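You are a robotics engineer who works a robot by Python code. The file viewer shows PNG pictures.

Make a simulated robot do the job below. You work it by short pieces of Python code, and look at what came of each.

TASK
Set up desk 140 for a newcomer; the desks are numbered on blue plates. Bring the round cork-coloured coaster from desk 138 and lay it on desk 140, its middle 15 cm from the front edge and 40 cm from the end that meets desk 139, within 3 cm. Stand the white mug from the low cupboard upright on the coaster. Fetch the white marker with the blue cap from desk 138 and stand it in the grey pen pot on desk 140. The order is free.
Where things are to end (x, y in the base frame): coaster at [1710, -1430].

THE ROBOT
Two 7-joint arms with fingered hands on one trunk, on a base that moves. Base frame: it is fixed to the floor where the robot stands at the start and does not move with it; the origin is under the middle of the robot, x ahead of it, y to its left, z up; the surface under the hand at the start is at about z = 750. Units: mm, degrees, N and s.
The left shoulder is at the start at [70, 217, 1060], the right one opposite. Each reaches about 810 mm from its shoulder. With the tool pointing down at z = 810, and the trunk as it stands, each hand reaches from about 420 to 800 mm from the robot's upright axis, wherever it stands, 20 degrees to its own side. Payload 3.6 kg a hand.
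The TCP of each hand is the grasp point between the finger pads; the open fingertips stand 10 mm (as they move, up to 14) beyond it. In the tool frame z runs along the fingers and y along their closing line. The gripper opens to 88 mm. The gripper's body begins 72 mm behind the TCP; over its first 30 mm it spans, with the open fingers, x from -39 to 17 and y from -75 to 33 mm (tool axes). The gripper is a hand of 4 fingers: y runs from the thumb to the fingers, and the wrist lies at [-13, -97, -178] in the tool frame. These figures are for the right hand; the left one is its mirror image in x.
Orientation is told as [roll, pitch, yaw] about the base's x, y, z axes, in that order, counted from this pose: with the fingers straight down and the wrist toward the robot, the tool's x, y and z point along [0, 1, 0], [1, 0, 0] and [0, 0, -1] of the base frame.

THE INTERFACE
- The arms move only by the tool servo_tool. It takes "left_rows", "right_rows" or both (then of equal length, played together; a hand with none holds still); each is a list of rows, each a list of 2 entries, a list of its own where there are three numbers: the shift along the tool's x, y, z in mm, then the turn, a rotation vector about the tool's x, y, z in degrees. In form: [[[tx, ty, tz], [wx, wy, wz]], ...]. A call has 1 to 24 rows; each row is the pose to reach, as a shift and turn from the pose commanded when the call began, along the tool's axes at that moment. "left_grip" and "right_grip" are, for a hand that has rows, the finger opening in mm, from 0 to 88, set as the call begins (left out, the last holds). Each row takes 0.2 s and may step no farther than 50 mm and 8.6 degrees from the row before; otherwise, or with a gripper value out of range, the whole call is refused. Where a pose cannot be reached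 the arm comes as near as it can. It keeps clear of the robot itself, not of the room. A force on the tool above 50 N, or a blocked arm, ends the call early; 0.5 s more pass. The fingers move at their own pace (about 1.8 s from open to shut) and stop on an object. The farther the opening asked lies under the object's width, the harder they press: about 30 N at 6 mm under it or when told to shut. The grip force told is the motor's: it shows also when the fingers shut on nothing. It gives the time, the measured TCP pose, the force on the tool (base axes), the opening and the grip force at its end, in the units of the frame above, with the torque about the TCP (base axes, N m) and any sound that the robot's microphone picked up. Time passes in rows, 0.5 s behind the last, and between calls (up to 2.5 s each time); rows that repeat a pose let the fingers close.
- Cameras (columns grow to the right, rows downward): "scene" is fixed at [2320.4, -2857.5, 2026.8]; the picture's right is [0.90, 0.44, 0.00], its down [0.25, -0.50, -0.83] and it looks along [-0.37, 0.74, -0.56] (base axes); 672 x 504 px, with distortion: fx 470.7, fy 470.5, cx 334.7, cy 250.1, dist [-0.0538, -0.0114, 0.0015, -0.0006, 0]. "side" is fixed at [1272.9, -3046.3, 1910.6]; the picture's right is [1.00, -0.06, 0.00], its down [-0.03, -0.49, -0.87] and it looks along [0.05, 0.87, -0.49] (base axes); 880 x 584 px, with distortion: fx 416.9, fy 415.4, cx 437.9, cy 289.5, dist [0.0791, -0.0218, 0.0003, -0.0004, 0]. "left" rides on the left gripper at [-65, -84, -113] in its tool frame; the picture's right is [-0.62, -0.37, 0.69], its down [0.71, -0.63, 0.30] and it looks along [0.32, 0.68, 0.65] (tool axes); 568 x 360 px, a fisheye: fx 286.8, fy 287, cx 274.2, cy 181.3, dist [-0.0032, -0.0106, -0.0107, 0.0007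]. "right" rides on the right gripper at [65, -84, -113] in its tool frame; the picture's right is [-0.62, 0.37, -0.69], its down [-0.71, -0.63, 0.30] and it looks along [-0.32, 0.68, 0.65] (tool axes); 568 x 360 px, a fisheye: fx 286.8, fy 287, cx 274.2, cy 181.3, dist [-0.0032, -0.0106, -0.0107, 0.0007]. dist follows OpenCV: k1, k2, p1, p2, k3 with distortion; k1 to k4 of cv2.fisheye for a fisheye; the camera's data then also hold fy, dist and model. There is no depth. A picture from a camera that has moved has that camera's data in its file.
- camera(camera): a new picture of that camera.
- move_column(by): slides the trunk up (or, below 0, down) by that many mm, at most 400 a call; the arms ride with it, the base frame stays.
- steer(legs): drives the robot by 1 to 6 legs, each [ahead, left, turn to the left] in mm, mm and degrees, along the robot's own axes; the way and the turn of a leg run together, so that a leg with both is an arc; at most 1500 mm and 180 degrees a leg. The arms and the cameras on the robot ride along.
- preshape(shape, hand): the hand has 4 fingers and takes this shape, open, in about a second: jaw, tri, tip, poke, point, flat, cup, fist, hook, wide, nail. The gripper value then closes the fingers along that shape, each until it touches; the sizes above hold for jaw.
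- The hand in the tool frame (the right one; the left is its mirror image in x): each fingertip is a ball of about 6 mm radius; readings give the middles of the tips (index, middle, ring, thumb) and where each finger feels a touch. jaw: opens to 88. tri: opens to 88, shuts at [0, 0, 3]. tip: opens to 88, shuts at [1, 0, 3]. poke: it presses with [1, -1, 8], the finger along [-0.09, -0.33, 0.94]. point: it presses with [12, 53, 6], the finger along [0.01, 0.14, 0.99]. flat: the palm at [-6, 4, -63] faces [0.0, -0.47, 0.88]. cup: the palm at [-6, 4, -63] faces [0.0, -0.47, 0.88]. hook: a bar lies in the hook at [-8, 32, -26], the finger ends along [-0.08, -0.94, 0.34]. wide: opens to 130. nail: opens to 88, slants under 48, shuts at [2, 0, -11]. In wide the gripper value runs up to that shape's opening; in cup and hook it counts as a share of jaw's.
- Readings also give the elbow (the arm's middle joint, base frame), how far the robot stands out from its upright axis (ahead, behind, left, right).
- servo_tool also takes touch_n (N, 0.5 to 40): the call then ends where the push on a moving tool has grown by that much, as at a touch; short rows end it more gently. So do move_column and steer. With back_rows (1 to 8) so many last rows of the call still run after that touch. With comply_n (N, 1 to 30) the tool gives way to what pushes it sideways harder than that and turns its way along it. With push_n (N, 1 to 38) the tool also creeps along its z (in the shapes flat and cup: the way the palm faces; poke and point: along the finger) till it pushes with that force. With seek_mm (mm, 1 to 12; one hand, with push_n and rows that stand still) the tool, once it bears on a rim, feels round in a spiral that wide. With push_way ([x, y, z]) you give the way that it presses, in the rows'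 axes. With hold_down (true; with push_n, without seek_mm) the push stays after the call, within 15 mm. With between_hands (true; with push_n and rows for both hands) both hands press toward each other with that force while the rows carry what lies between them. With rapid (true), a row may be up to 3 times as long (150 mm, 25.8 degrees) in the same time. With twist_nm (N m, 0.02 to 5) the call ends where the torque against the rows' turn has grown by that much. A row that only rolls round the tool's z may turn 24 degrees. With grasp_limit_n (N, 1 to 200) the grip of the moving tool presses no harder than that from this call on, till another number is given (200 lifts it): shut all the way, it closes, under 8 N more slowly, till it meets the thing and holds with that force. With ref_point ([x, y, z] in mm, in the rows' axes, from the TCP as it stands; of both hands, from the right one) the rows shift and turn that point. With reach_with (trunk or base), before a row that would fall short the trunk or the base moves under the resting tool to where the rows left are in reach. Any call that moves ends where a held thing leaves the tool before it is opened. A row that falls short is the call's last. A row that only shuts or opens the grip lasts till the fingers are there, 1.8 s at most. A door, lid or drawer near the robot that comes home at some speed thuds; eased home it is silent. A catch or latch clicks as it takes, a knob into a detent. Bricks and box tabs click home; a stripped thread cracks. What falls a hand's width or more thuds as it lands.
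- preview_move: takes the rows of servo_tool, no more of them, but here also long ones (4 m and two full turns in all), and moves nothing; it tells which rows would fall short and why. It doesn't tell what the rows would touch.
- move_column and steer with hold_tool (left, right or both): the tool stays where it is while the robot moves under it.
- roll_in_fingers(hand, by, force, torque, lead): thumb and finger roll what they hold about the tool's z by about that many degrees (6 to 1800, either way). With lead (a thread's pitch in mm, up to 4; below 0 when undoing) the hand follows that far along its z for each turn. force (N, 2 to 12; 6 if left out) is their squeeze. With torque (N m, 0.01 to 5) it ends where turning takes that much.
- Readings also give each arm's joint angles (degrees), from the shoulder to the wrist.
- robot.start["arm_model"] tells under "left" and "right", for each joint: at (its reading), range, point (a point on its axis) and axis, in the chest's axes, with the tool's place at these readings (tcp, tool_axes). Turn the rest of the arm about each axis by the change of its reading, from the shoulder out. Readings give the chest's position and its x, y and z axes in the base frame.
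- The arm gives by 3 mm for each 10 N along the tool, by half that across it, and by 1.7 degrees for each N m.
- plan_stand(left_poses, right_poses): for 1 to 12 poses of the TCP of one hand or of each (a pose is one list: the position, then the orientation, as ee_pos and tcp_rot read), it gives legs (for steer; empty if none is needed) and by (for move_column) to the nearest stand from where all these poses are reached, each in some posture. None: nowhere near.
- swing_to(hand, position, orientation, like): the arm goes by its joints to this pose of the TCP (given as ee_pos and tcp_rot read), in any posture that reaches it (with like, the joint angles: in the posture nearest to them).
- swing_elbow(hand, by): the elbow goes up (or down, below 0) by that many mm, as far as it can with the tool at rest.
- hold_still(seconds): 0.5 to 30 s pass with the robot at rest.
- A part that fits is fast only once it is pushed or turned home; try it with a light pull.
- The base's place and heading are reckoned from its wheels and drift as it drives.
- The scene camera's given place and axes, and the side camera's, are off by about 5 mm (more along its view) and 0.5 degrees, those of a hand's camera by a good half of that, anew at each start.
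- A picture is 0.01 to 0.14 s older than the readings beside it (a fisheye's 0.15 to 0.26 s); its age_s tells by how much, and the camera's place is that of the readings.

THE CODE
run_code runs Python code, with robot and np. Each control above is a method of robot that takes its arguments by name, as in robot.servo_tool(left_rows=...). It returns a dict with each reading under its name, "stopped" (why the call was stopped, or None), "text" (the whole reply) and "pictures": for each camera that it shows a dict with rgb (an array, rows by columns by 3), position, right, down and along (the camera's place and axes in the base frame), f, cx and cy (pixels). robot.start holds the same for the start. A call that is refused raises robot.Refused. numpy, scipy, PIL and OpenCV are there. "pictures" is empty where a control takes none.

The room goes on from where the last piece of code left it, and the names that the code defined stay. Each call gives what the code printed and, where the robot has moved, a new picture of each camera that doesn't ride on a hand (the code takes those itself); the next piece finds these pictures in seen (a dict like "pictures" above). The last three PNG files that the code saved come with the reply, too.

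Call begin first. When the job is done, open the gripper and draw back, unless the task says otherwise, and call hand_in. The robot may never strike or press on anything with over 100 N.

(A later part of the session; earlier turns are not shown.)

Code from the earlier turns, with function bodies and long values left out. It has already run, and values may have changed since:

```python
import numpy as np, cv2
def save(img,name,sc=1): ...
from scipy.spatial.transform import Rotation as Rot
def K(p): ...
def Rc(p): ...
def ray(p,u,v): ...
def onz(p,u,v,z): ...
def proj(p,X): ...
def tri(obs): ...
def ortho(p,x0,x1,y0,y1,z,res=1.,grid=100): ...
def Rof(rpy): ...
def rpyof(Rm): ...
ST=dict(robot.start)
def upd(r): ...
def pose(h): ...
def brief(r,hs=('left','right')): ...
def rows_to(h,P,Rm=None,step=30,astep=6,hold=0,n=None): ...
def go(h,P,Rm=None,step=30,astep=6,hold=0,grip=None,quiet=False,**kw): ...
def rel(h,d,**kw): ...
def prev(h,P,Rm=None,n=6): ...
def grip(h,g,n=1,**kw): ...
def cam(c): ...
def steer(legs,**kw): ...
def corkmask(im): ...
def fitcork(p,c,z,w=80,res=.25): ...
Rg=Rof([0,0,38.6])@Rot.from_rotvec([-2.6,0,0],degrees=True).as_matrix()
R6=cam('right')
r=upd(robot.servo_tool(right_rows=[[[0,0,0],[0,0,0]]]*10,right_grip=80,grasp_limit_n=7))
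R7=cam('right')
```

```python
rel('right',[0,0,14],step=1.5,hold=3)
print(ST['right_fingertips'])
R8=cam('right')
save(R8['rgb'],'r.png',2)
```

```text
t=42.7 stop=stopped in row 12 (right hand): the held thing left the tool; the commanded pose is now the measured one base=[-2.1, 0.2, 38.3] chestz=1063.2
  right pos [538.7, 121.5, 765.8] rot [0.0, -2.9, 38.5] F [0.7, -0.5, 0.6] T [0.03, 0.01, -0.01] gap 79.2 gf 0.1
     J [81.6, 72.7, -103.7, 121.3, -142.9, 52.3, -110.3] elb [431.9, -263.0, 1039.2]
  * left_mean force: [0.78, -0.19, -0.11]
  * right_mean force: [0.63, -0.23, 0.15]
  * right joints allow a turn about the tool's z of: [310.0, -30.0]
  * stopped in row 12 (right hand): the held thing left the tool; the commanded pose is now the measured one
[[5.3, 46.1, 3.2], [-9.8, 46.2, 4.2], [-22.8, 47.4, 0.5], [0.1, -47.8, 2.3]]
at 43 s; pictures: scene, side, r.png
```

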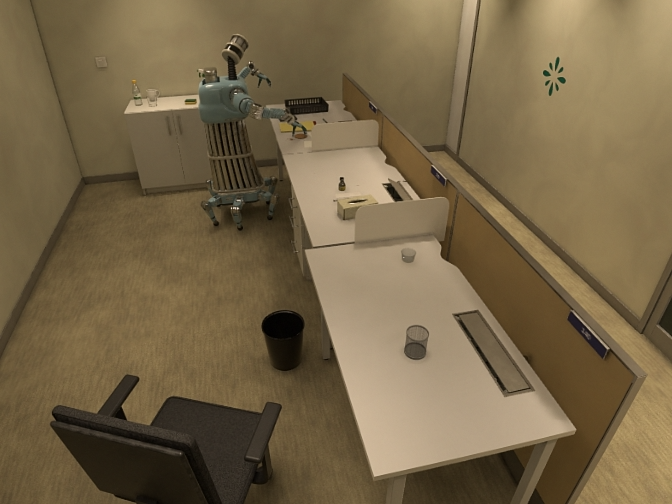

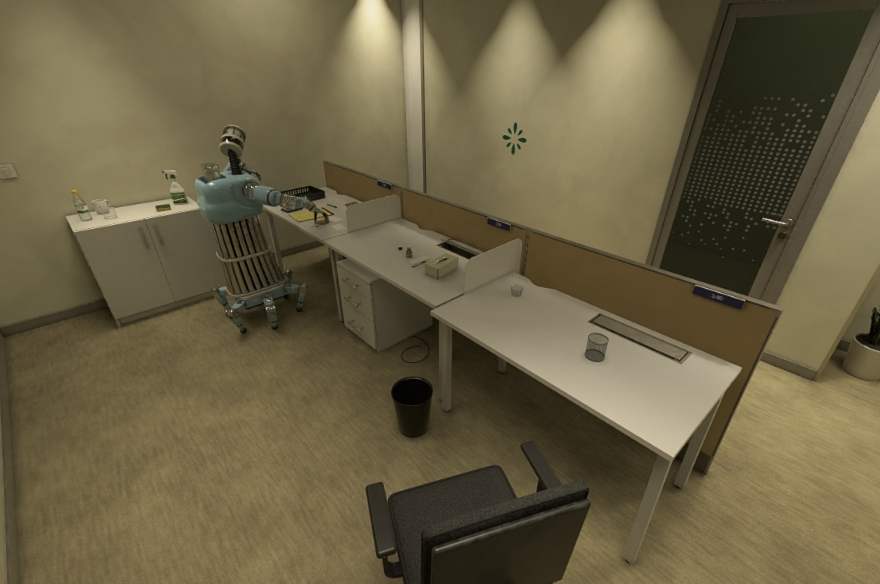

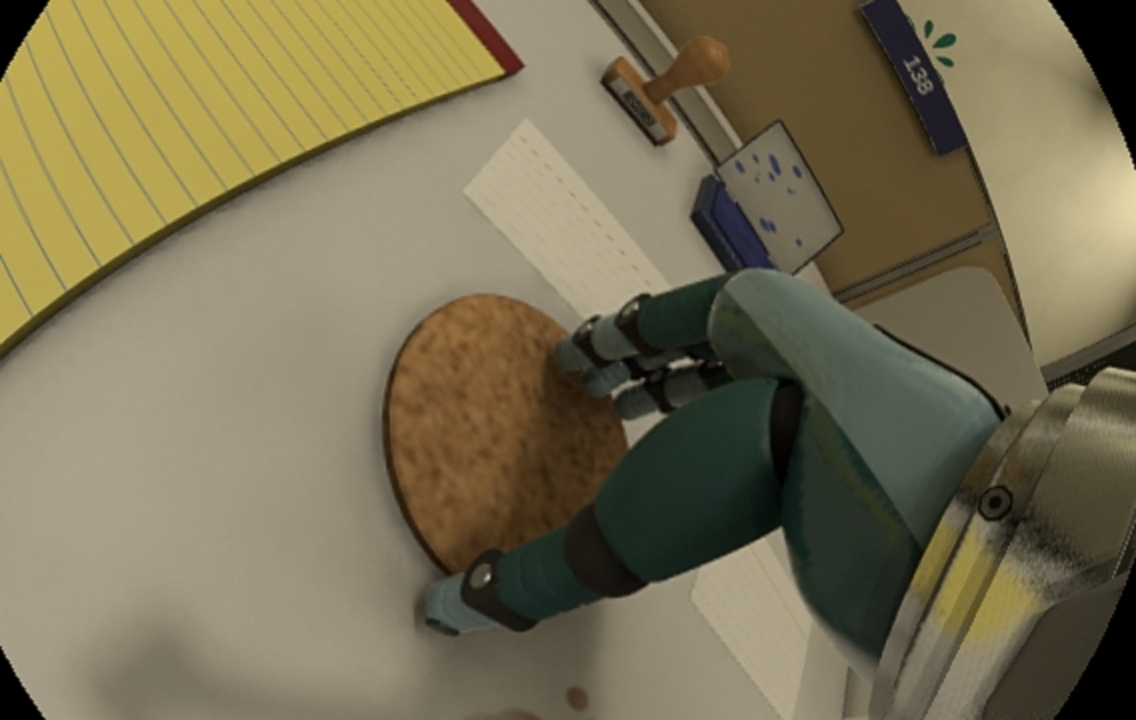

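```python
go('right',[500,90,850],[0,0,39],step=20,hold=1)
r=upd(robot.preshape(shape='jaw',hand='right'))
r=upd(robot.hold_still(seconds=0.5));brief(r,('right',))
R9=cam('right');c=fitcork(R9,(548,125),753.5);print(c)
save(R9['rgb'],'r.png',2)
save(ortho(R9,300,700,-100,300,749.5,.4,50),'b.png')
```

```text
t=44.2 stop=None base=[-2.1, 0.2, 38.3] chestz=1063.2
  right pos [500.6, 91.4, 849.7] rot [-0.2, 0.1, 39.0] F [0.6, -0.3, 0.4] T [0.0, -0.01, -0.02] gap 79.2 gf 0.0
     J [89.2, 83.2, -96.5, 135.1, -127.1, 63.8, -119.5] elb [408.4, -302.3, 1061.1]
  * right joints allow a turn about the tool's z of: [310.0, -30.0]
t=45.9 stop=None base=[-2.1, 0.2, 38.3] chestz=1063.2
  right pos [500.7, 91.6, 849.5] rot [-0.2, 0.1, 39.0] F [0.5, 0.3, 0.8] T [-0.01, -0.01, 0.01] gap 82.6 gf 0.1
     J [89.1, 83.1, -96.5, 135.1, -127.1, 63.8, -119.5] elb [409.9, -299.5, 1058.7]
  * left_mean force: [-0.19, -0.06, -0.03]
  * right_mean force: [0.19, 0.05, -0.12]
[557.1 129.1  50.6]
at 46 s; pictures: scene, side, r.png, b.png
```

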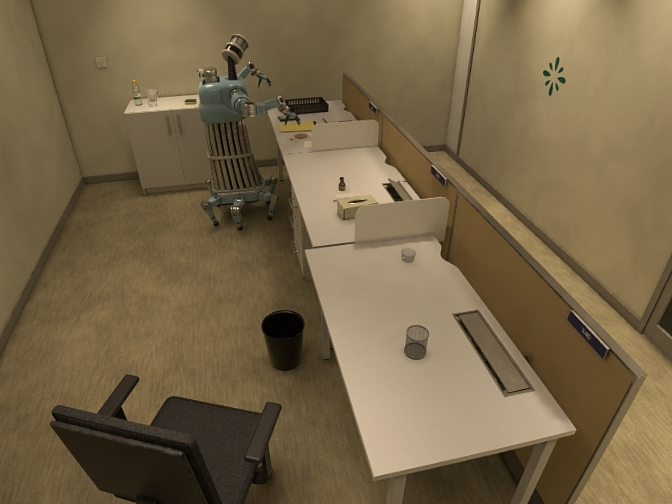

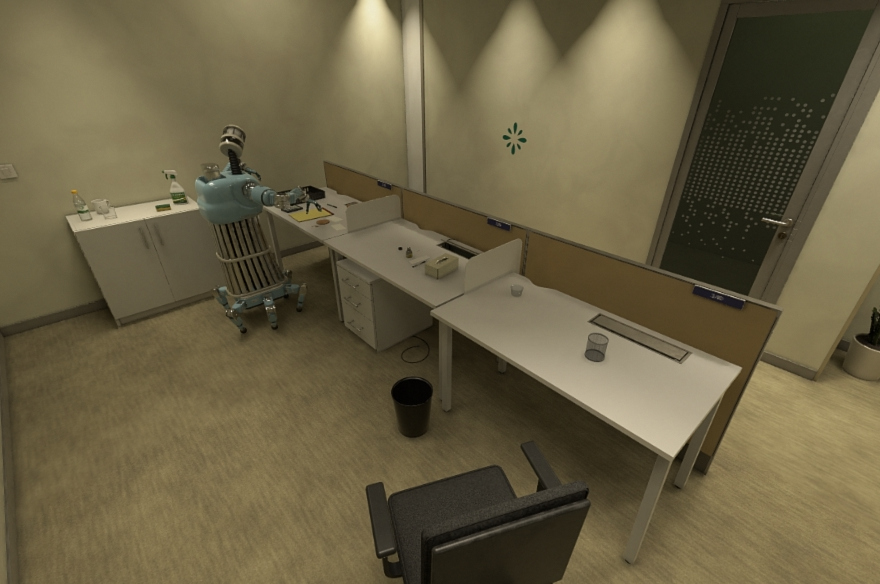

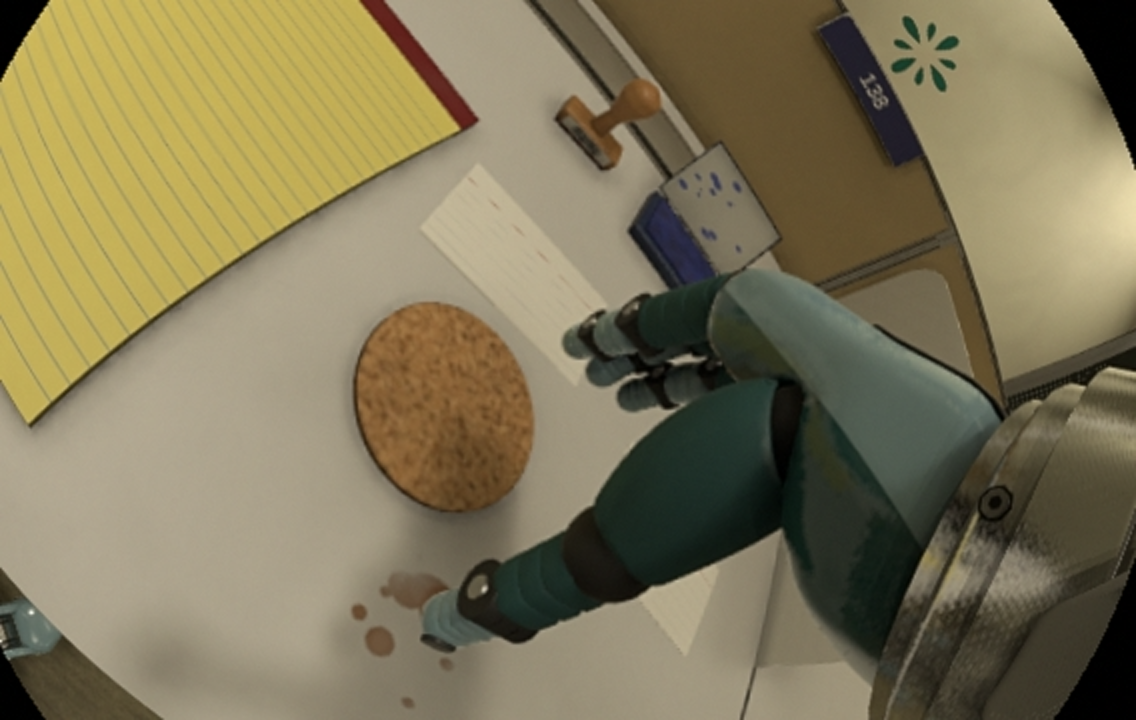

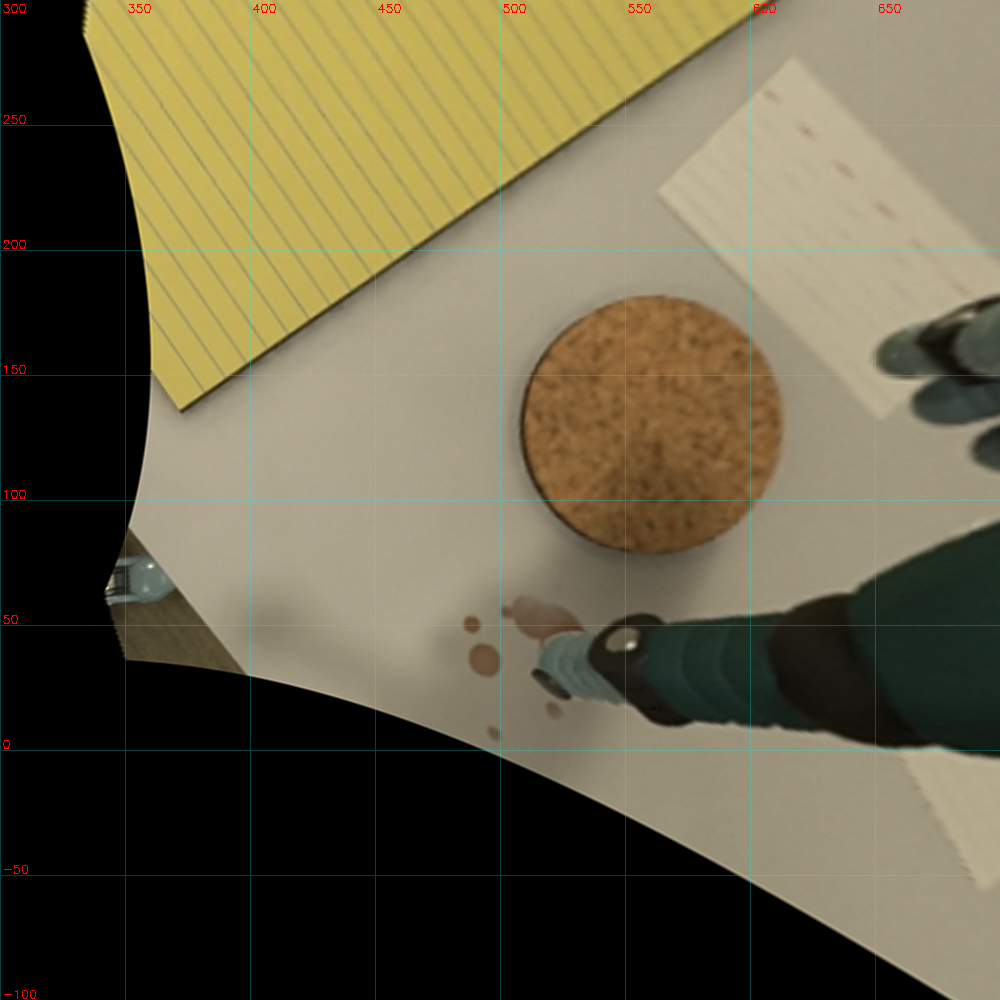

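```python
N=np.array([np.cos(np.radians(38.8)),np.sin(np.radians(38.8)),0]);U=np.array([N[1],-N[0],0]);Z=np.array([0,0,1.])
steer([[-140,0,0]])
C=np.array([558,129,0.])
P=C+15*N-5*U
go('right',P+Z*800,[0,0,38.8],step=20,hold=3,grip=24)
r=upd(robot.hold_still(seconds=0.5))
print(ST['right_fingertips'])
R10=cam('right');c=fitcork(R10,(558,129),753.5);print(c)
save(R10['rgb'],'r.png',2)
```

```text
t=48.9 stop=None base=[-110.2, -88.5, 38.1] chestz=1063.5
  left pos [-160.1, 477.5, 958.3] rot [0.1, 0.1, 38.2] F [-0.2, 0.2, 0.7] T [0.01, -0.01, 0.01] gap 87.6 gf 0.0
     J [-35.4, 46.9, 75.6, 128.4, 79.8, -96.3, -3.9] elb [-399.9, 240.7, 923.7]
  right pos [389.3, -1.1, 850.6] rot [-0.2, -0.1, 38.7] F [-0.2, -0.3, 0.5] T [0.01, 0.0, 0.02] gap 82.6 gf 0.0
     J [89.2, 83.2, -96.4, 135.0, -127.0, 63.8, -119.7] elb [293.4, -394.3, 1059.7]
[513.0, 324.0, 530.0, 555.0]
t=52.2 stop=None base=[-110.2, -88.5, 38.1] chestz=1064.3
  right pos [566.3, 141.8, 799.5] rot [-0.2, -0.1, 38.7] F [-0.3, 0.4, -0.6] T [-0.03, 0.04, 0.02] gap 24.2 gf 0.1
     J [83.1, 43.0, -94.7, 72.9, -115.6, 48.8, -139.7] elb [356.6, -212.3, 1035.2]
  * left_mean force: [-0.01, 0.07, 0.02]
  * right_mean force: [0.29, -0.08, 0.1]
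  * right joints allow a turn about the tool's z of: [90.0, -10.0]
[[4.8, 17.2, 3.1], [-9.3, 17.8, 2.6], [-22.5, 18.2, 0.0], [-0.7, -18.1, 2.1]]
[559.3 125.6  50.2]
at 53 s; pictures: scene, side, r.png
```

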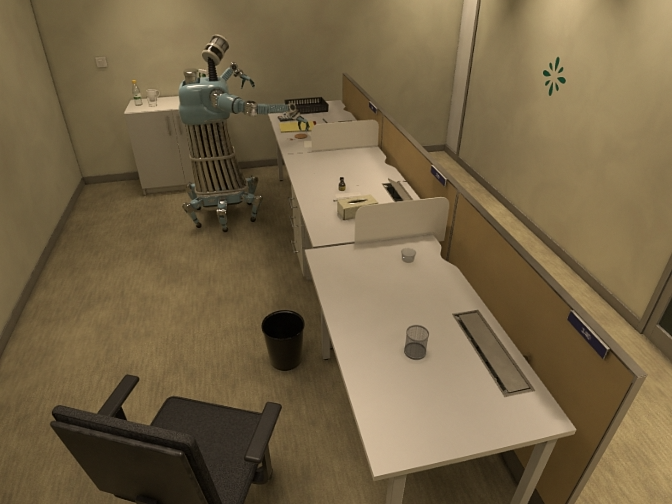

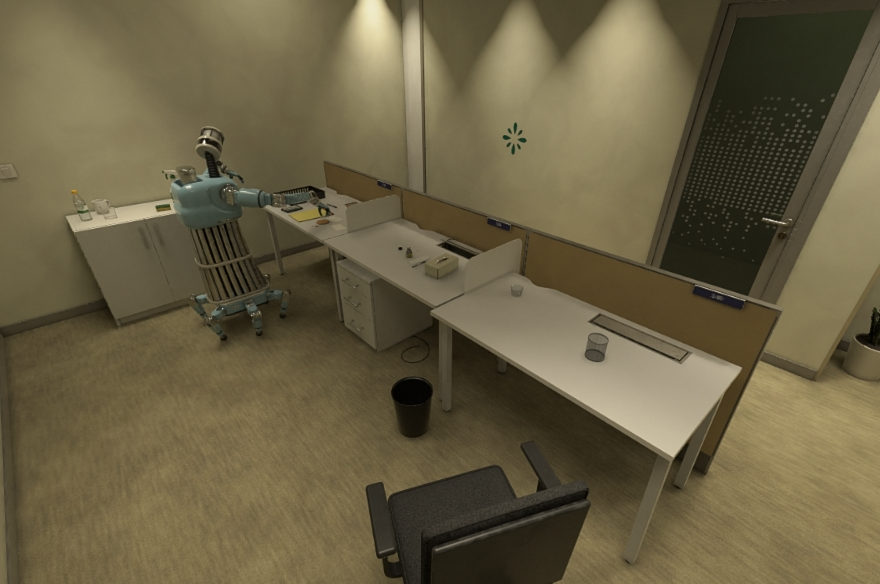

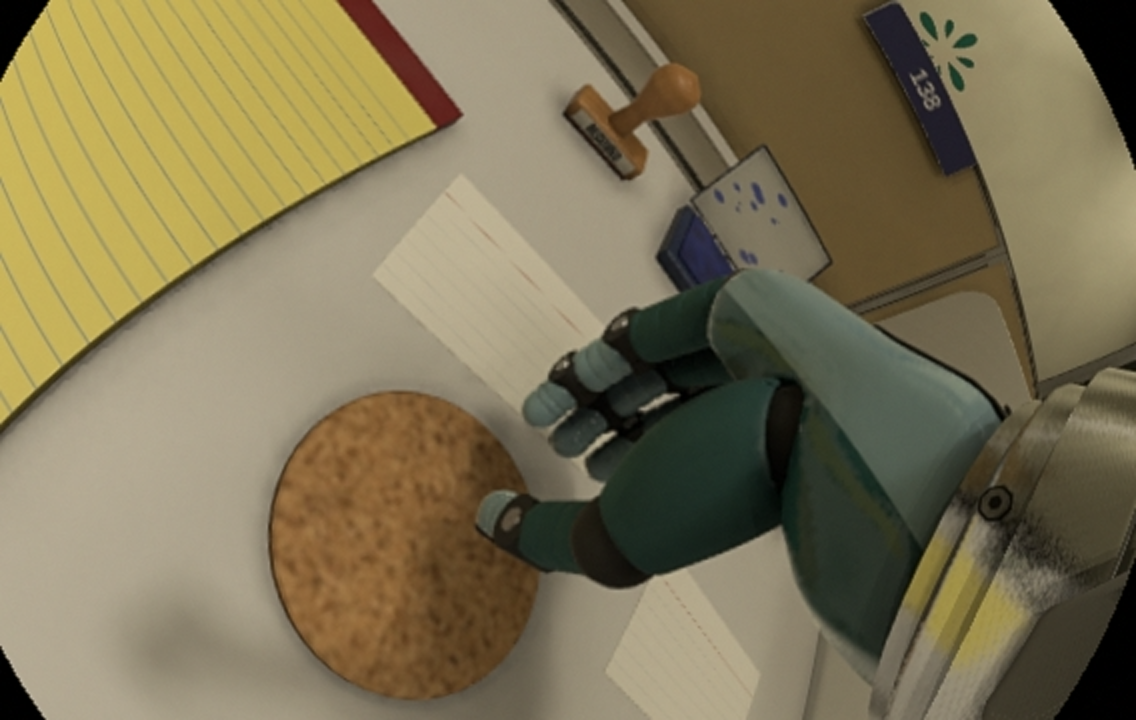

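```python
C=np.array([559,126,0.]);P=C+15*N-4*U
go('right',P+Z*772,[0,0,38.8],step=10,hold=1)
go('right',P+Z*755,[0,0,38.8],step=1,touch_n=2)
p,Rm=pose('right')
d=-55*N-28*U
r=go('right',p+d,Rm,step=5,hold=2,push_n=3)
r=upd(robot.hold_still(seconds=0.5))
R11=cam('right');c=fitcork(R11,(C+d)[:2],753.5);print(c,C+d)
save(R11['rgb'],'r.png',2)
```

```text
t=53.6 stop=None base=[-110.2, -88.5, 38.1] chestz=1064.3
  right pos [568.6, 139.1, 771.9] rot [0.4, -0.1, 38.7] F [0.6, -0.8, -0.1] T [0.02, -0.01, 0.03] gap 24.2 gf 0.1
     J [80.4, 42.3, -95.2, 70.8, -116.4, 45.5, -139.5] elb [353.3, -212.2, 1024.4]
  * right joints allow a turn about the tool's z of: [80.0, -10.0]
t=55.9 stop=stopped in row 9 (right hand): the force on the tool changed by as much as was asked; the commanded pose now lies on the row's line, as far along as the tool got base=[-110.2, -88.5, 38.1] chestz=1064.3
  right pos [568.4, 138.6, 765.9] rot [0.4, -0.2, 38.7] F [0.6, -0.5, 0.5] T [-0.04, 0.0, 0.0] gap 24.6 gf 0.1
     J [79.9, 42.1, -95.4, 70.6, -116.9, 45.0, -139.1] elb [354.6, -207.8, 1023.8]
  * right_touch: [[8.7, 17.4, 10.3], None, None, None]
  * right joints allow a turn about the tool's z of: [80.0, -10.0]
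  * stopped in row 9 (right hand): the force on the tool changed by as much as was asked; the commanded pose now lies on the row's line, as far along as the tool got
t=59.1 stop=None base=[-110.2, -88.5, 38.1] chestz=1065.1
  right pos [507.9, 126.7, 766.2] rot [0.2, -0.1, 39.2] F [-0.1, -0.4, 3.7] T [0.08, -0.03, -0.06] gap 24.6 gf 0.1
     J [79.9, 49.5, -96.5, 88.9, -126.6, 49.6, -125.9] elb [351.7, -246.6, 1025.9]
  * left_mean force: [-0.02, 0.1, 0.06]
  * right_mean force: [0.66, 0.18, 3.8]
  * right_touch: [[8.4, 18.1, 10.2], None, None, None]
  * right joints allow a turn about the tool's z of: [110.0, -20.0]
[553.3 144.8  30.6] [498.6 113.4   0. ]
at 60 s; pictures: scene, side, r.png
```

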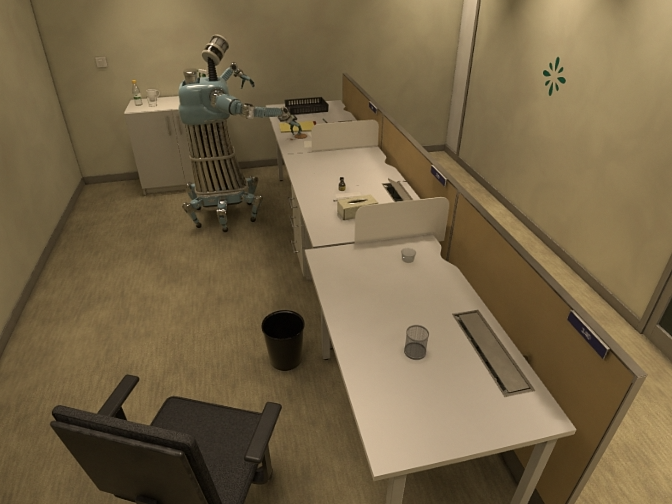

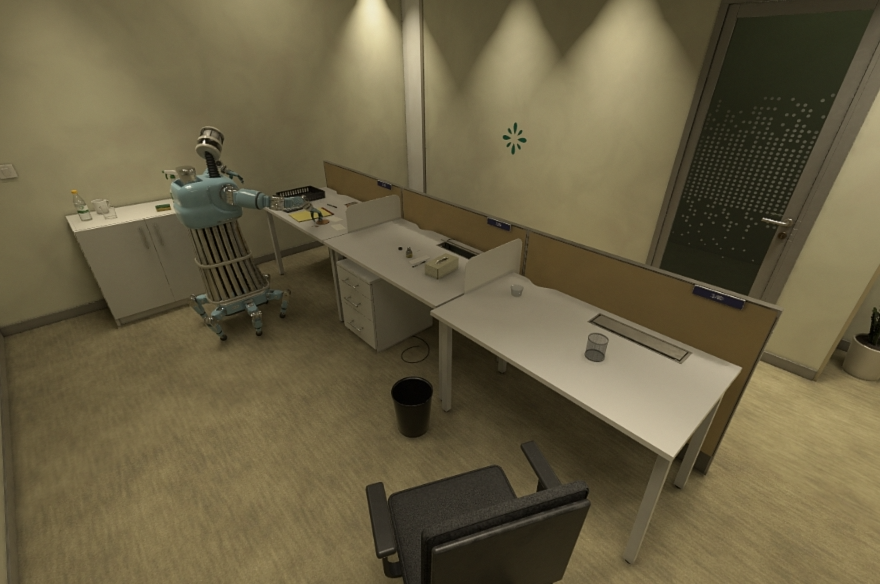

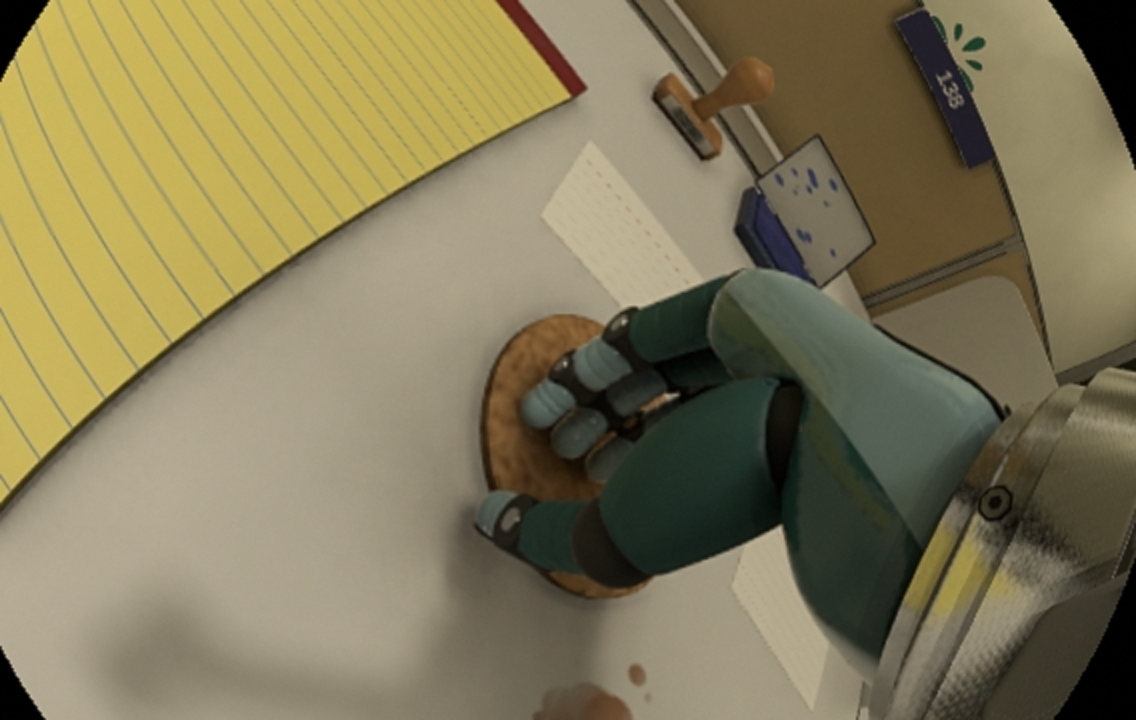

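```python
rel('right',[0,0,20],step=10)
go('right',[545,125,815],[0,0,38.8],step=15,hold=4,grip=88)
r=upd(robot.hold_still(seconds=0.5));print(ST['right_fingertips'])
R12=cam('right');c=fitcork(R12,(550,125),755);print(c)
save(R12['rgb'],'r.png',2)
save(ortho(R12,350,700,-50,300,749.5,.4,50),'b.png')
```

```text
t=60.5 stop=None base=[-110.2, -88.5, 38.1] chestz=1065.1
  right pos [507.7, 126.1, 785.7] rot [0.1, 0.2, 39.1] F [-0.5, 0.0, 0.3] T [-0.02, -0.02, 0.01] gap 24.9 gf 0.1
     J [81.6, 50.2, -95.6, 90.2, -124.6, 51.9, -127.2] elb [353.3, -248.3, 1030.0]
  * right joints allow a turn about the tool's z of: [120.0, -20.0]
t=62.2 stop=None base=[-110.2, -88.5, 38.1] chestz=1064.4
  right pos [544.8, 125.3, 812.6] rot [0.1, 0.3, 38.7] F [0.2, -0.4, 0.6] T [0.02, -0.02, 0.02] gap 83.0 gf 0.1
     J [84.0, 48.8, -93.7, 82.8, -117.8, 52.3, -135.9] elb [352.6, -240.3, 1040.3]
  * left_mean force: [0.19, 0.21, -0.17]
  * right_mean force: [0.05, 0.18, 0.18]
  * right joints allow a turn about the tool's z of: [100.0, -20.0]
[[4.5, 48.8, 2.1], [-8.7, 49.2, 2.9], [-22.5, 50.8, 0.1], [0.7, -50.7, 1.2]]
[554.5 126.2  50. ]
at 63 s; pictures: scene, side, r.png, b.png
```

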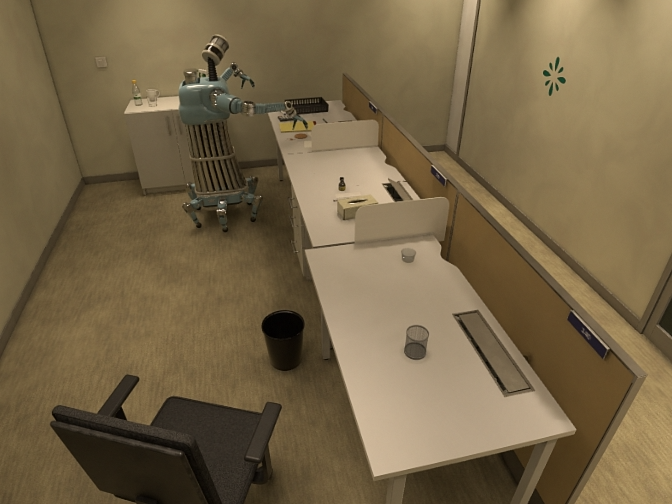

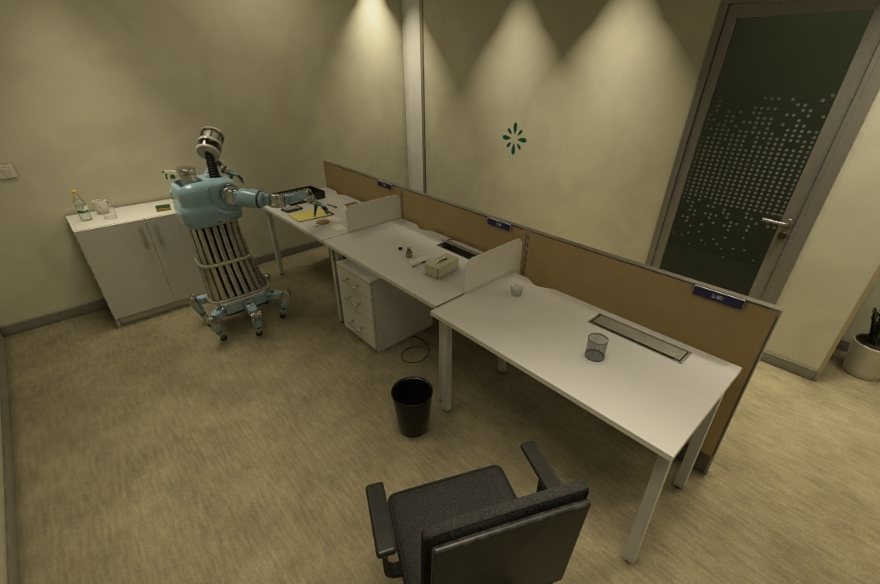

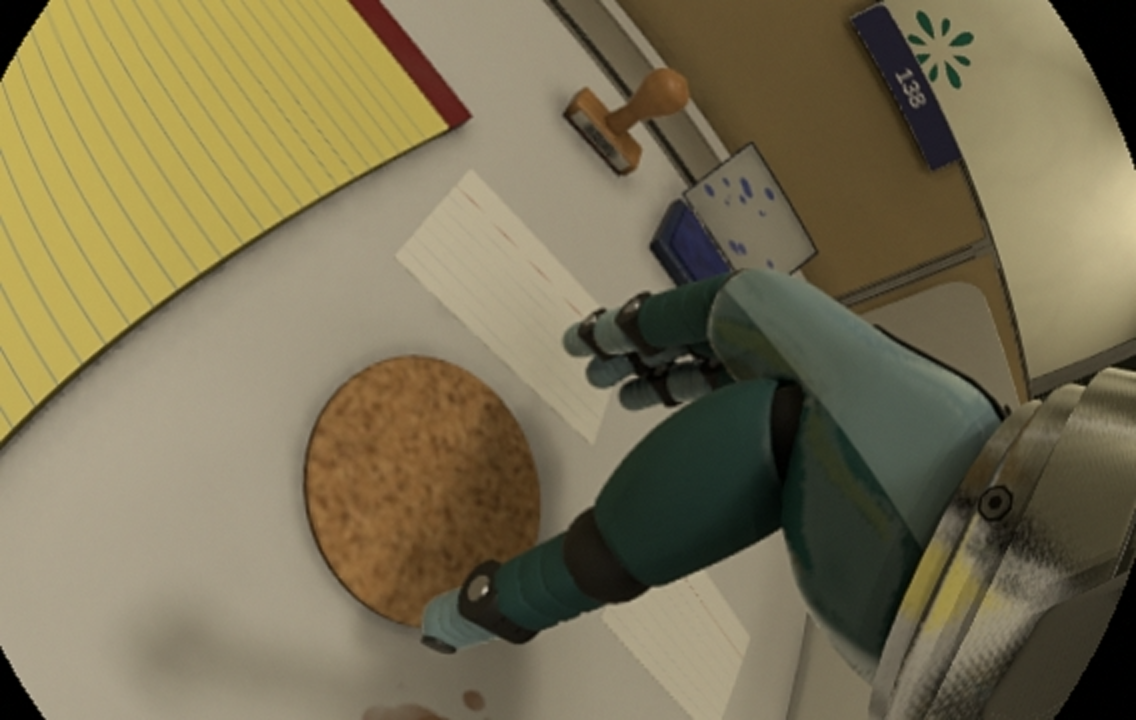

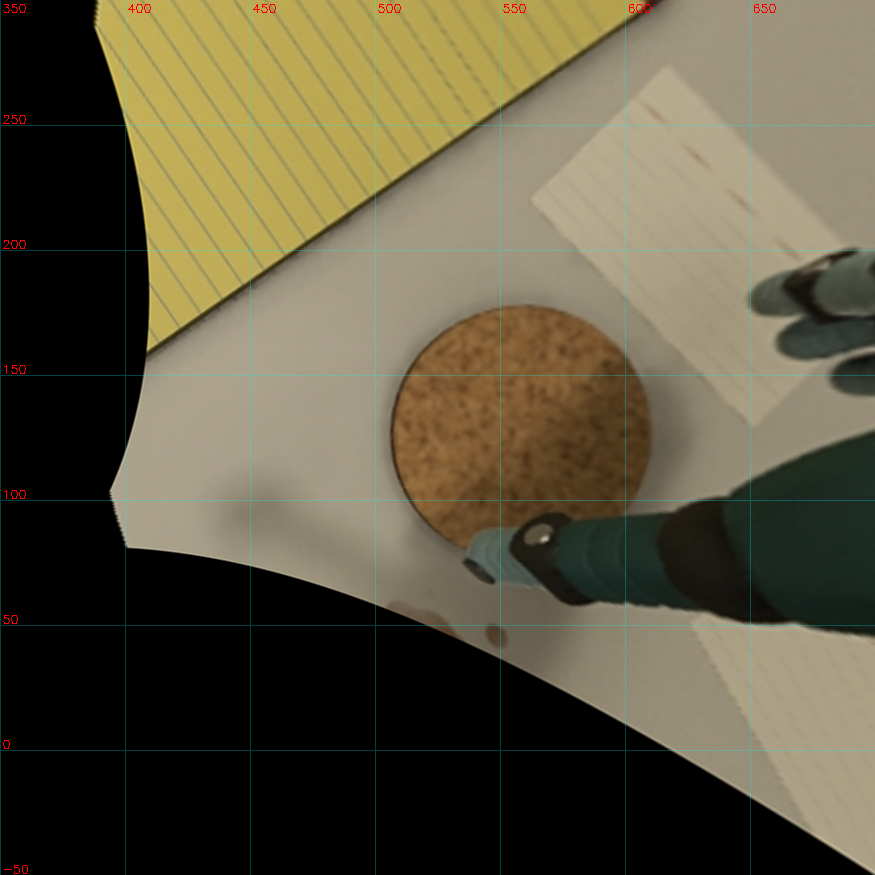

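```python
def rx(a): return Rot.from_rotvec([a,0,0],degrees=True).as_matrix()
def ry(a): return Rot.from_rotvec([0,a,0],degrees=True).as_matrix()
def rz(a): return Rot.from_rotvec([0,0,a],degrees=True).as_matrix()
def dirv(a): return np.array([np.cos(np.radians(a)),np.sin(np.radians(a)),0])
Ft=np.array([-2,49.3,2.5])
C=np.array([555,126,0.]);yaw=11.7
Rp=Rof([0,0,yaw])@rx(7)
F=C+62*dirv(yaw)
go('right',F+Z*785-Rp@Ft,Rp,step=15,astep=4,hold=2)
go('right',F+Z*764-Rp@Ft,Rp,step=8,hold=1)
go('right',F+Z*750-Rp@Ft,Rp,step=1,touch_n=2)
p,Rm=pose('right');print('finger',p+Rm@Ft)
R13=cam('right');save(R13['rgb'],'l.png',2)
```

```text
t=64.7 stop=None base=[-110.2, -88.5, 38.1] chestz=1064.4
  right pos [568.3, 130.3, 795.3] rot [0.2, 6.7, 11.8] F [0.3, 0.9, -0.9] T [-0.02, 0.02, -0.04] gap 83.0 gf 0.0
     J [83.2, 37.0, -93.6, 67.1, -119.5, 65.6, -115.0] elb [350.8, -181.2, 1034.7]
  * left_mean force: [-0.05, -0.35, 0.03]
  * right_mean force: [0.28, 0.45, -0.04]
  * right joints allow a turn about the tool's z of: [50.0, -40.0]
t=65.7 stop=None base=[-110.2, -88.5, 38.1] chestz=1064.4
  right pos [568.3, 130.2, 771.7] rot [-0.5, 7.0, 11.7] F [-0.3, -0.4, -0.2] T [-0.01, 0.0, 0.0] gap 83.0 gf 0.1
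     J [81.3, 35.4, -94.3, 64.6, -120.2, 63.9, -114.9] elb [351.2, -178.7, 1027.2]
  * right joints allow a turn about the tool's z of: [50.0, -40.0]
t=68.1 stop=stopped in row 9 (right hand): the force on the tool changed by as much as was asked; the commanded pose now lies on the row's line, as far along as the tool got base=[-110.2, -88.5, 38.1] chestz=1064.4
  right pos [566.9, 131.8, 766.1] rot [0.0, 7.1, 11.7] F [0.3, 0.3, -0.1] T [0.02, -0.03, 0.02] gap 83.0 gf 0.1
     J [80.7, 35.5, -94.4, 64.5, -120.4, 63.0, -114.5] elb [348.0, -179.3, 1025.3]
  * right_touch: [None, [-6.2, 52.1, 9.7], None, None]
  * right joints allow a turn about the tool's z of: [50.0, -40.0]
  * stopped in row 9 (right hand): the force on the tool changed by as much as was asked; the commanded pose now lies on the row's line, as far along as the tool got
finger [614.9 139.7 757.5]
at 68 s; pictures: scene, side, l.png
```

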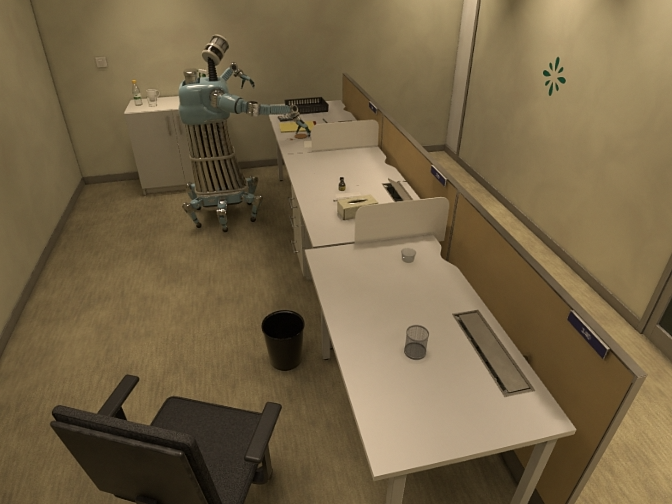

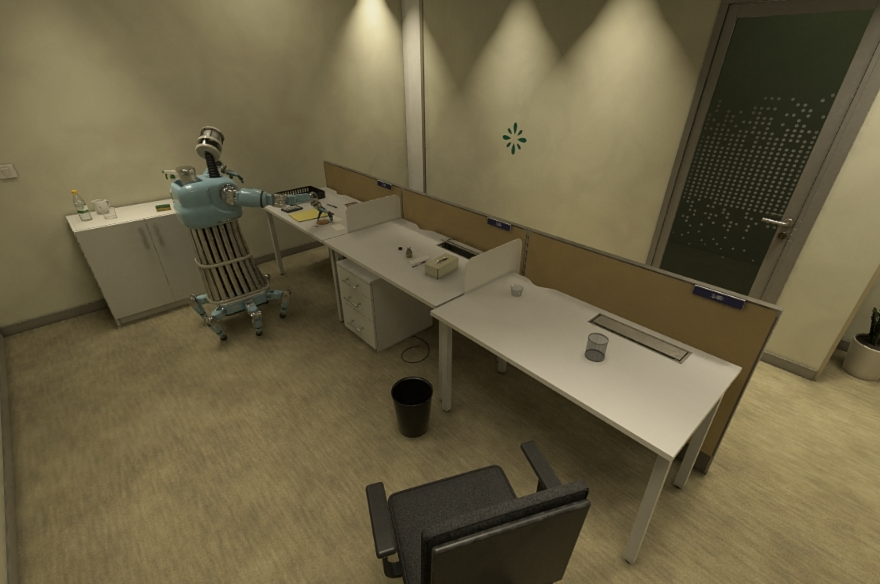

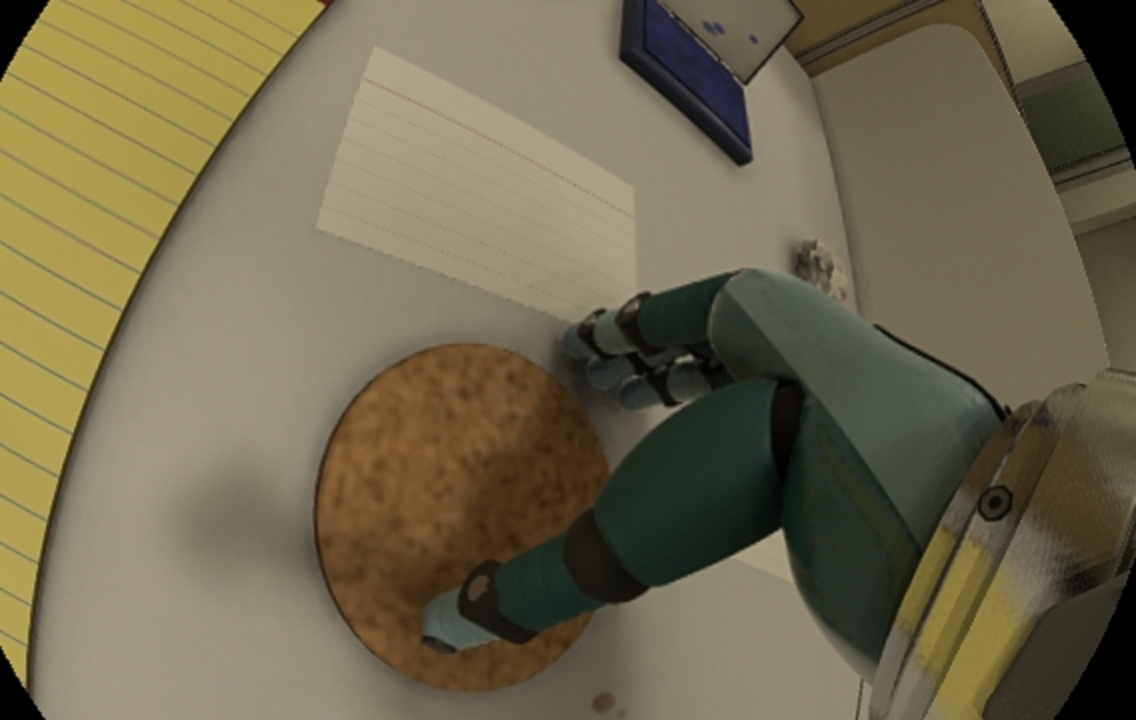

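```python
p,Rm=pose('right')
go('right',p-93*dirv(yaw),Rm,step=5,hold=2,push_n=1.5)
r=upd(robot.hold_still(seconds=0.5))
R14=cam('right');c=fitcork(R14,(468,108),755);print(c)
save(R14['rgb'],'r.png',2)
save(ortho(R14,300,650,-50,300,749.5,.4,50),'b.png')
```

```text
t=72.5 stop=None base=[-110.2, -88.5, 38.1] chestz=1064.4
  right pos [474.9, 112.9, 765.7] rot [0.1, 7.0, 11.7] F [-0.4, -0.8, 0.6] T [-0.01, -0.05, 0.0] gap 82.6 gf 0.1
     J [80.9, 45.6, -96.3, 92.1, -127.5, 71.2, -97.5] elb [353.1, -225.9, 1028.2]
  * left_mean force: [-0.74, -0.01, -0.3]
  * right_mean force: [0.01, -0.15, 0.8]
  * right_touch: [None, [-7.7, 50.9, 10.0], None, None]
  * right joints allow a turn about the tool's z of: [100.0, -50.0]
[472.9 107.3  49.4]
at 73 s; pictures: scene, side, r.png, b.png
```

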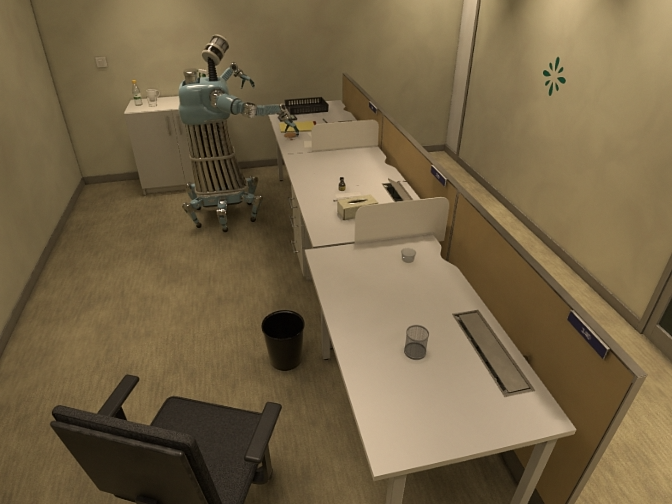

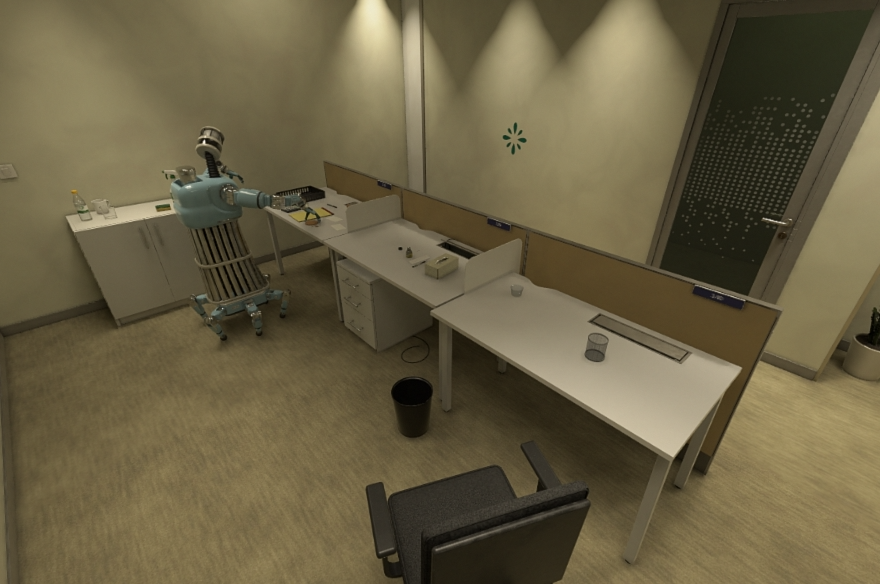

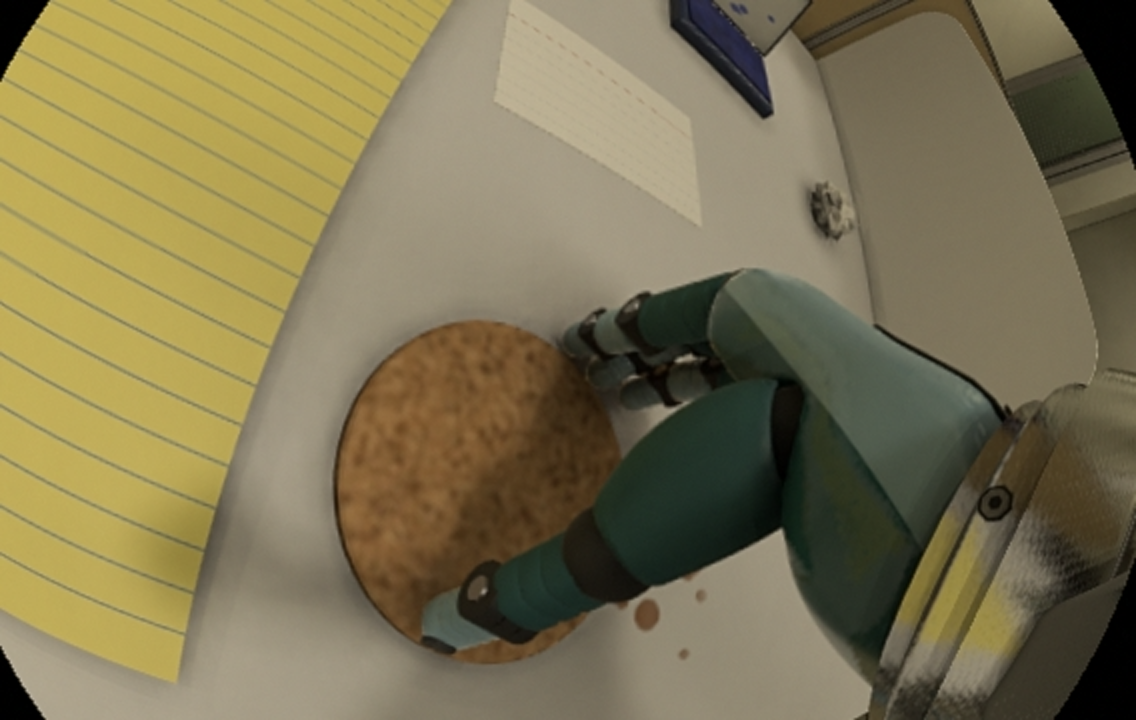

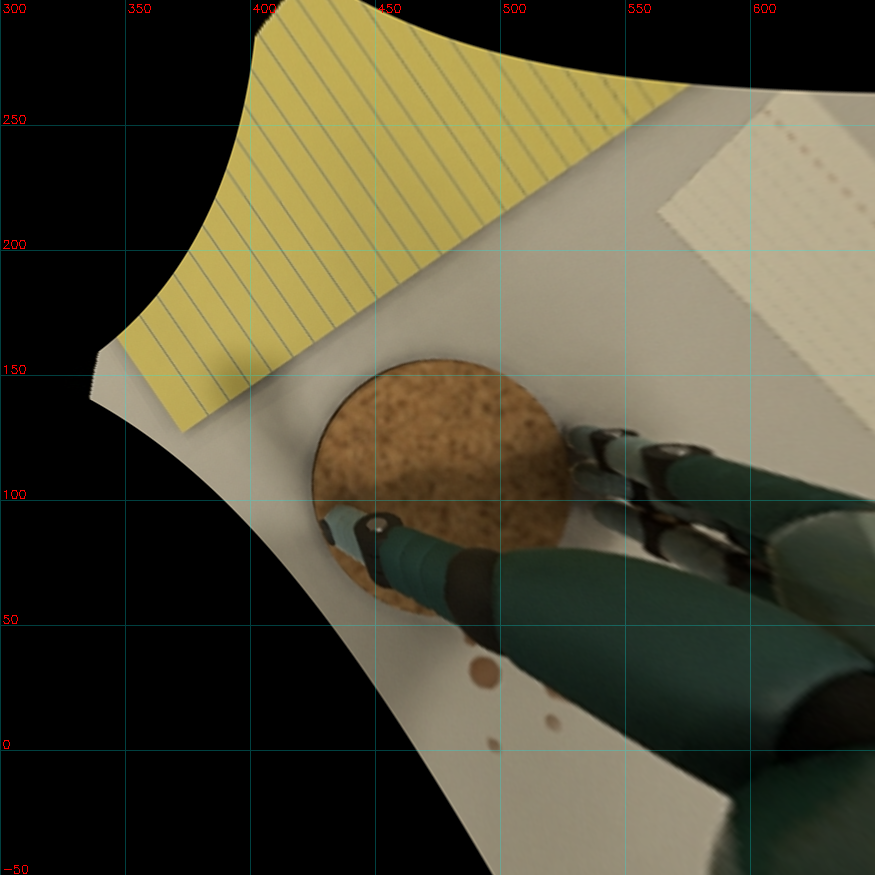

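```python
rel('right',5*dirv(yaw)+Z*14,step=7)
C=np.array([473,107,0.]);yaw=37
Rp=Rof([0,0,yaw])@rx(7)
F=C+61*dirv(yaw)
go('right',F+Z*772-Rp@Ft,Rp,step=15,astep=4,hold=2)
go('right',F+Z*763-Rp@Ft,Rp,step=5,hold=1)
go('right',F+Z*752-Rp@Ft,Rp,step=1,touch_n=2)
p,Rm=pose('right');print('finger',p+Rm@Ft)
go('right',p-84*dirv(yaw),Rm,step=5,hold=2,push_n=1.5)
rel('right',5*dirv(yaw)+Z*5,step=4)
rel('right',Z*50,step=15,hold=1)
r=upd(robot.hold_still(seconds=0.5))
R15=cam('right');c=fitcork(R15,(410,58),755);print(c, c[:2]@N[:2])
save(R15['rgb'],'r.png',2)
save(ortho(R15,300,550,-50,200,749.5,.3,50),'b.png')
```

```text
t=74.0 stop=None base=[-110.2, -88.5, 38.1] chestz=1064.4
  right pos [479.4, 113.9, 778.0] rot [0.1, 7.1, 11.7] F [-0.1, -0.3, -0.2] T [0.01, -0.01, -0.02] gap 82.9 gf 0.0
     J [82.0, 45.8, -95.5, 91.8, -126.1, 72.1, -99.0] elb [352.4, -228.2, 1032.6]
  * right joints allow a turn about the tool's z of: [90.0, -50.0]
t=75.8 stop=None base=[-110.2, -88.5, 38.1] chestz=1064.4
  right pos [482.6, 115.1, 781.6] rot [-0.1, 6.9, 36.6] F [0.0, -0.2, 0.1] T [0.02, -0.01, -0.04] gap 82.9 gf 0.1
     J [82.1, 50.0, -95.3, 92.2, -119.9, 58.8, -126.5] elb [355.6, -242.2, 1035.4]
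  * left_mean force: [-0.07, -0.35, 0.39]
  * right_mean force: [-0.51, 0.41, 0.38]
  * right joints allow a turn about the tool's z of: [120.0, -30.0]
t=76.7 stop=None base=[-110.2, -88.5, 38.1] chestz=1064.4
  right pos [482.8, 116.7, 773.1] rot [-0.2, 6.9, 37.1] F [-0.4, -0.5, -0.5] T [0.02, 0.01, -0.01] gap 82.9 gf 0.0
     J [81.2, 49.4, -95.7, 91.5, -120.6, 57.7, -126.5] elb [354.6, -243.6, 1029.0]
  * right joints allow a turn about the tool's z of: [110.0, -20.0]
t=79.1 stop=stopped in row 9 (right hand): the force on the tool changed by as much as was asked; the commanded pose now lies on the row's line, as far along as the tool got base=[-110.2, -88.5, 38.1] chestz=1064.4
  right pos [480.5, 115.4, 765.7] rot [-0.2, 6.9, 37.1] F [0.2, -0.9, 1.3] T [0.0, 0.02, -0.04] gap 82.8 gf 0.1
     J [80.6, 49.4, -95.9, 91.6, -121.3, 57.2, -125.9] elb [351.7, -245.9, 1028.7]
  * right_touch: [None, [-5.1, 51.6, 10.0], None, None]
  * right joints allow a turn about the tool's z of: [110.0, -20.0]
  * stopped in row 9 (right hand): the force on the tool changed by as much as was asked; the commanded pose now lies on the row's line, as far along as the tool got
finger [520.5 143.1 757.3]
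t=83.1 stop=None base=[-110.2, -88.5, 38.1] chestz=1064.4
  right pos [414.8, 64.9, 764.6] rot [-0.1, 6.8, 37.1] F [-0.1, 0.5, 1.7] T [0.03, -0.1, 0.01] gap 82.7 gf 0.1
     J [79.1, 61.7, -97.0, 113.3, -129.3, 61.4, -115.6] elb [342.2, -302.5, 1033.3]
  * left_mean force: [-0.27, 0.47, 0.12]
  * right_mean force: [-0.01, -0.09, 1.0]
  * right_touch: [None, [-7.2, 52.1, 9.6], None, None]
  * right joints allow a turn about the tool's z of: [310.0, -30.0]
t=84.1 stop=None base=[-110.2, -88.5, 38.1] chestz=1064.4
  right pos [418.1, 68.1, 769.5] rot [-0.2, 6.9, 37.1] F [-0.4, 0.0, 0.2] T [-0.03, -0.01, -0.02] gap 83.1 gf 0.1
     J [79.6, 61.2, -96.5, 112.5, -128.2, 61.7, -116.5] elb [342.2, -299.7, 1033.2]
  * right joints allow a turn about the tool's z of: [310.0, -30.0]
t=85.4 stop=None base=[-110.2, -88.5, 38.1] chestz=1064.4
  right pos [416.1, 68.5, 821.0] rot [-0.2, 6.9, 37.1] F [-0.9, -0.1, 0.2] T [0.0, -0.01, 0.01] gap 83.1 gf 0.1
     J [83.9, 63.0, -92.9, 115.3, -122.3, 67.2, -119.4] elb [340.4, -306.9, 1047.7]
  * right joints allow a turn about the tool's z of: [310.0, -30.0]
[414.4  61.3  50.4] 361.32236422564404
at 86 s; pictures: scene, side, r.png, b.png
```

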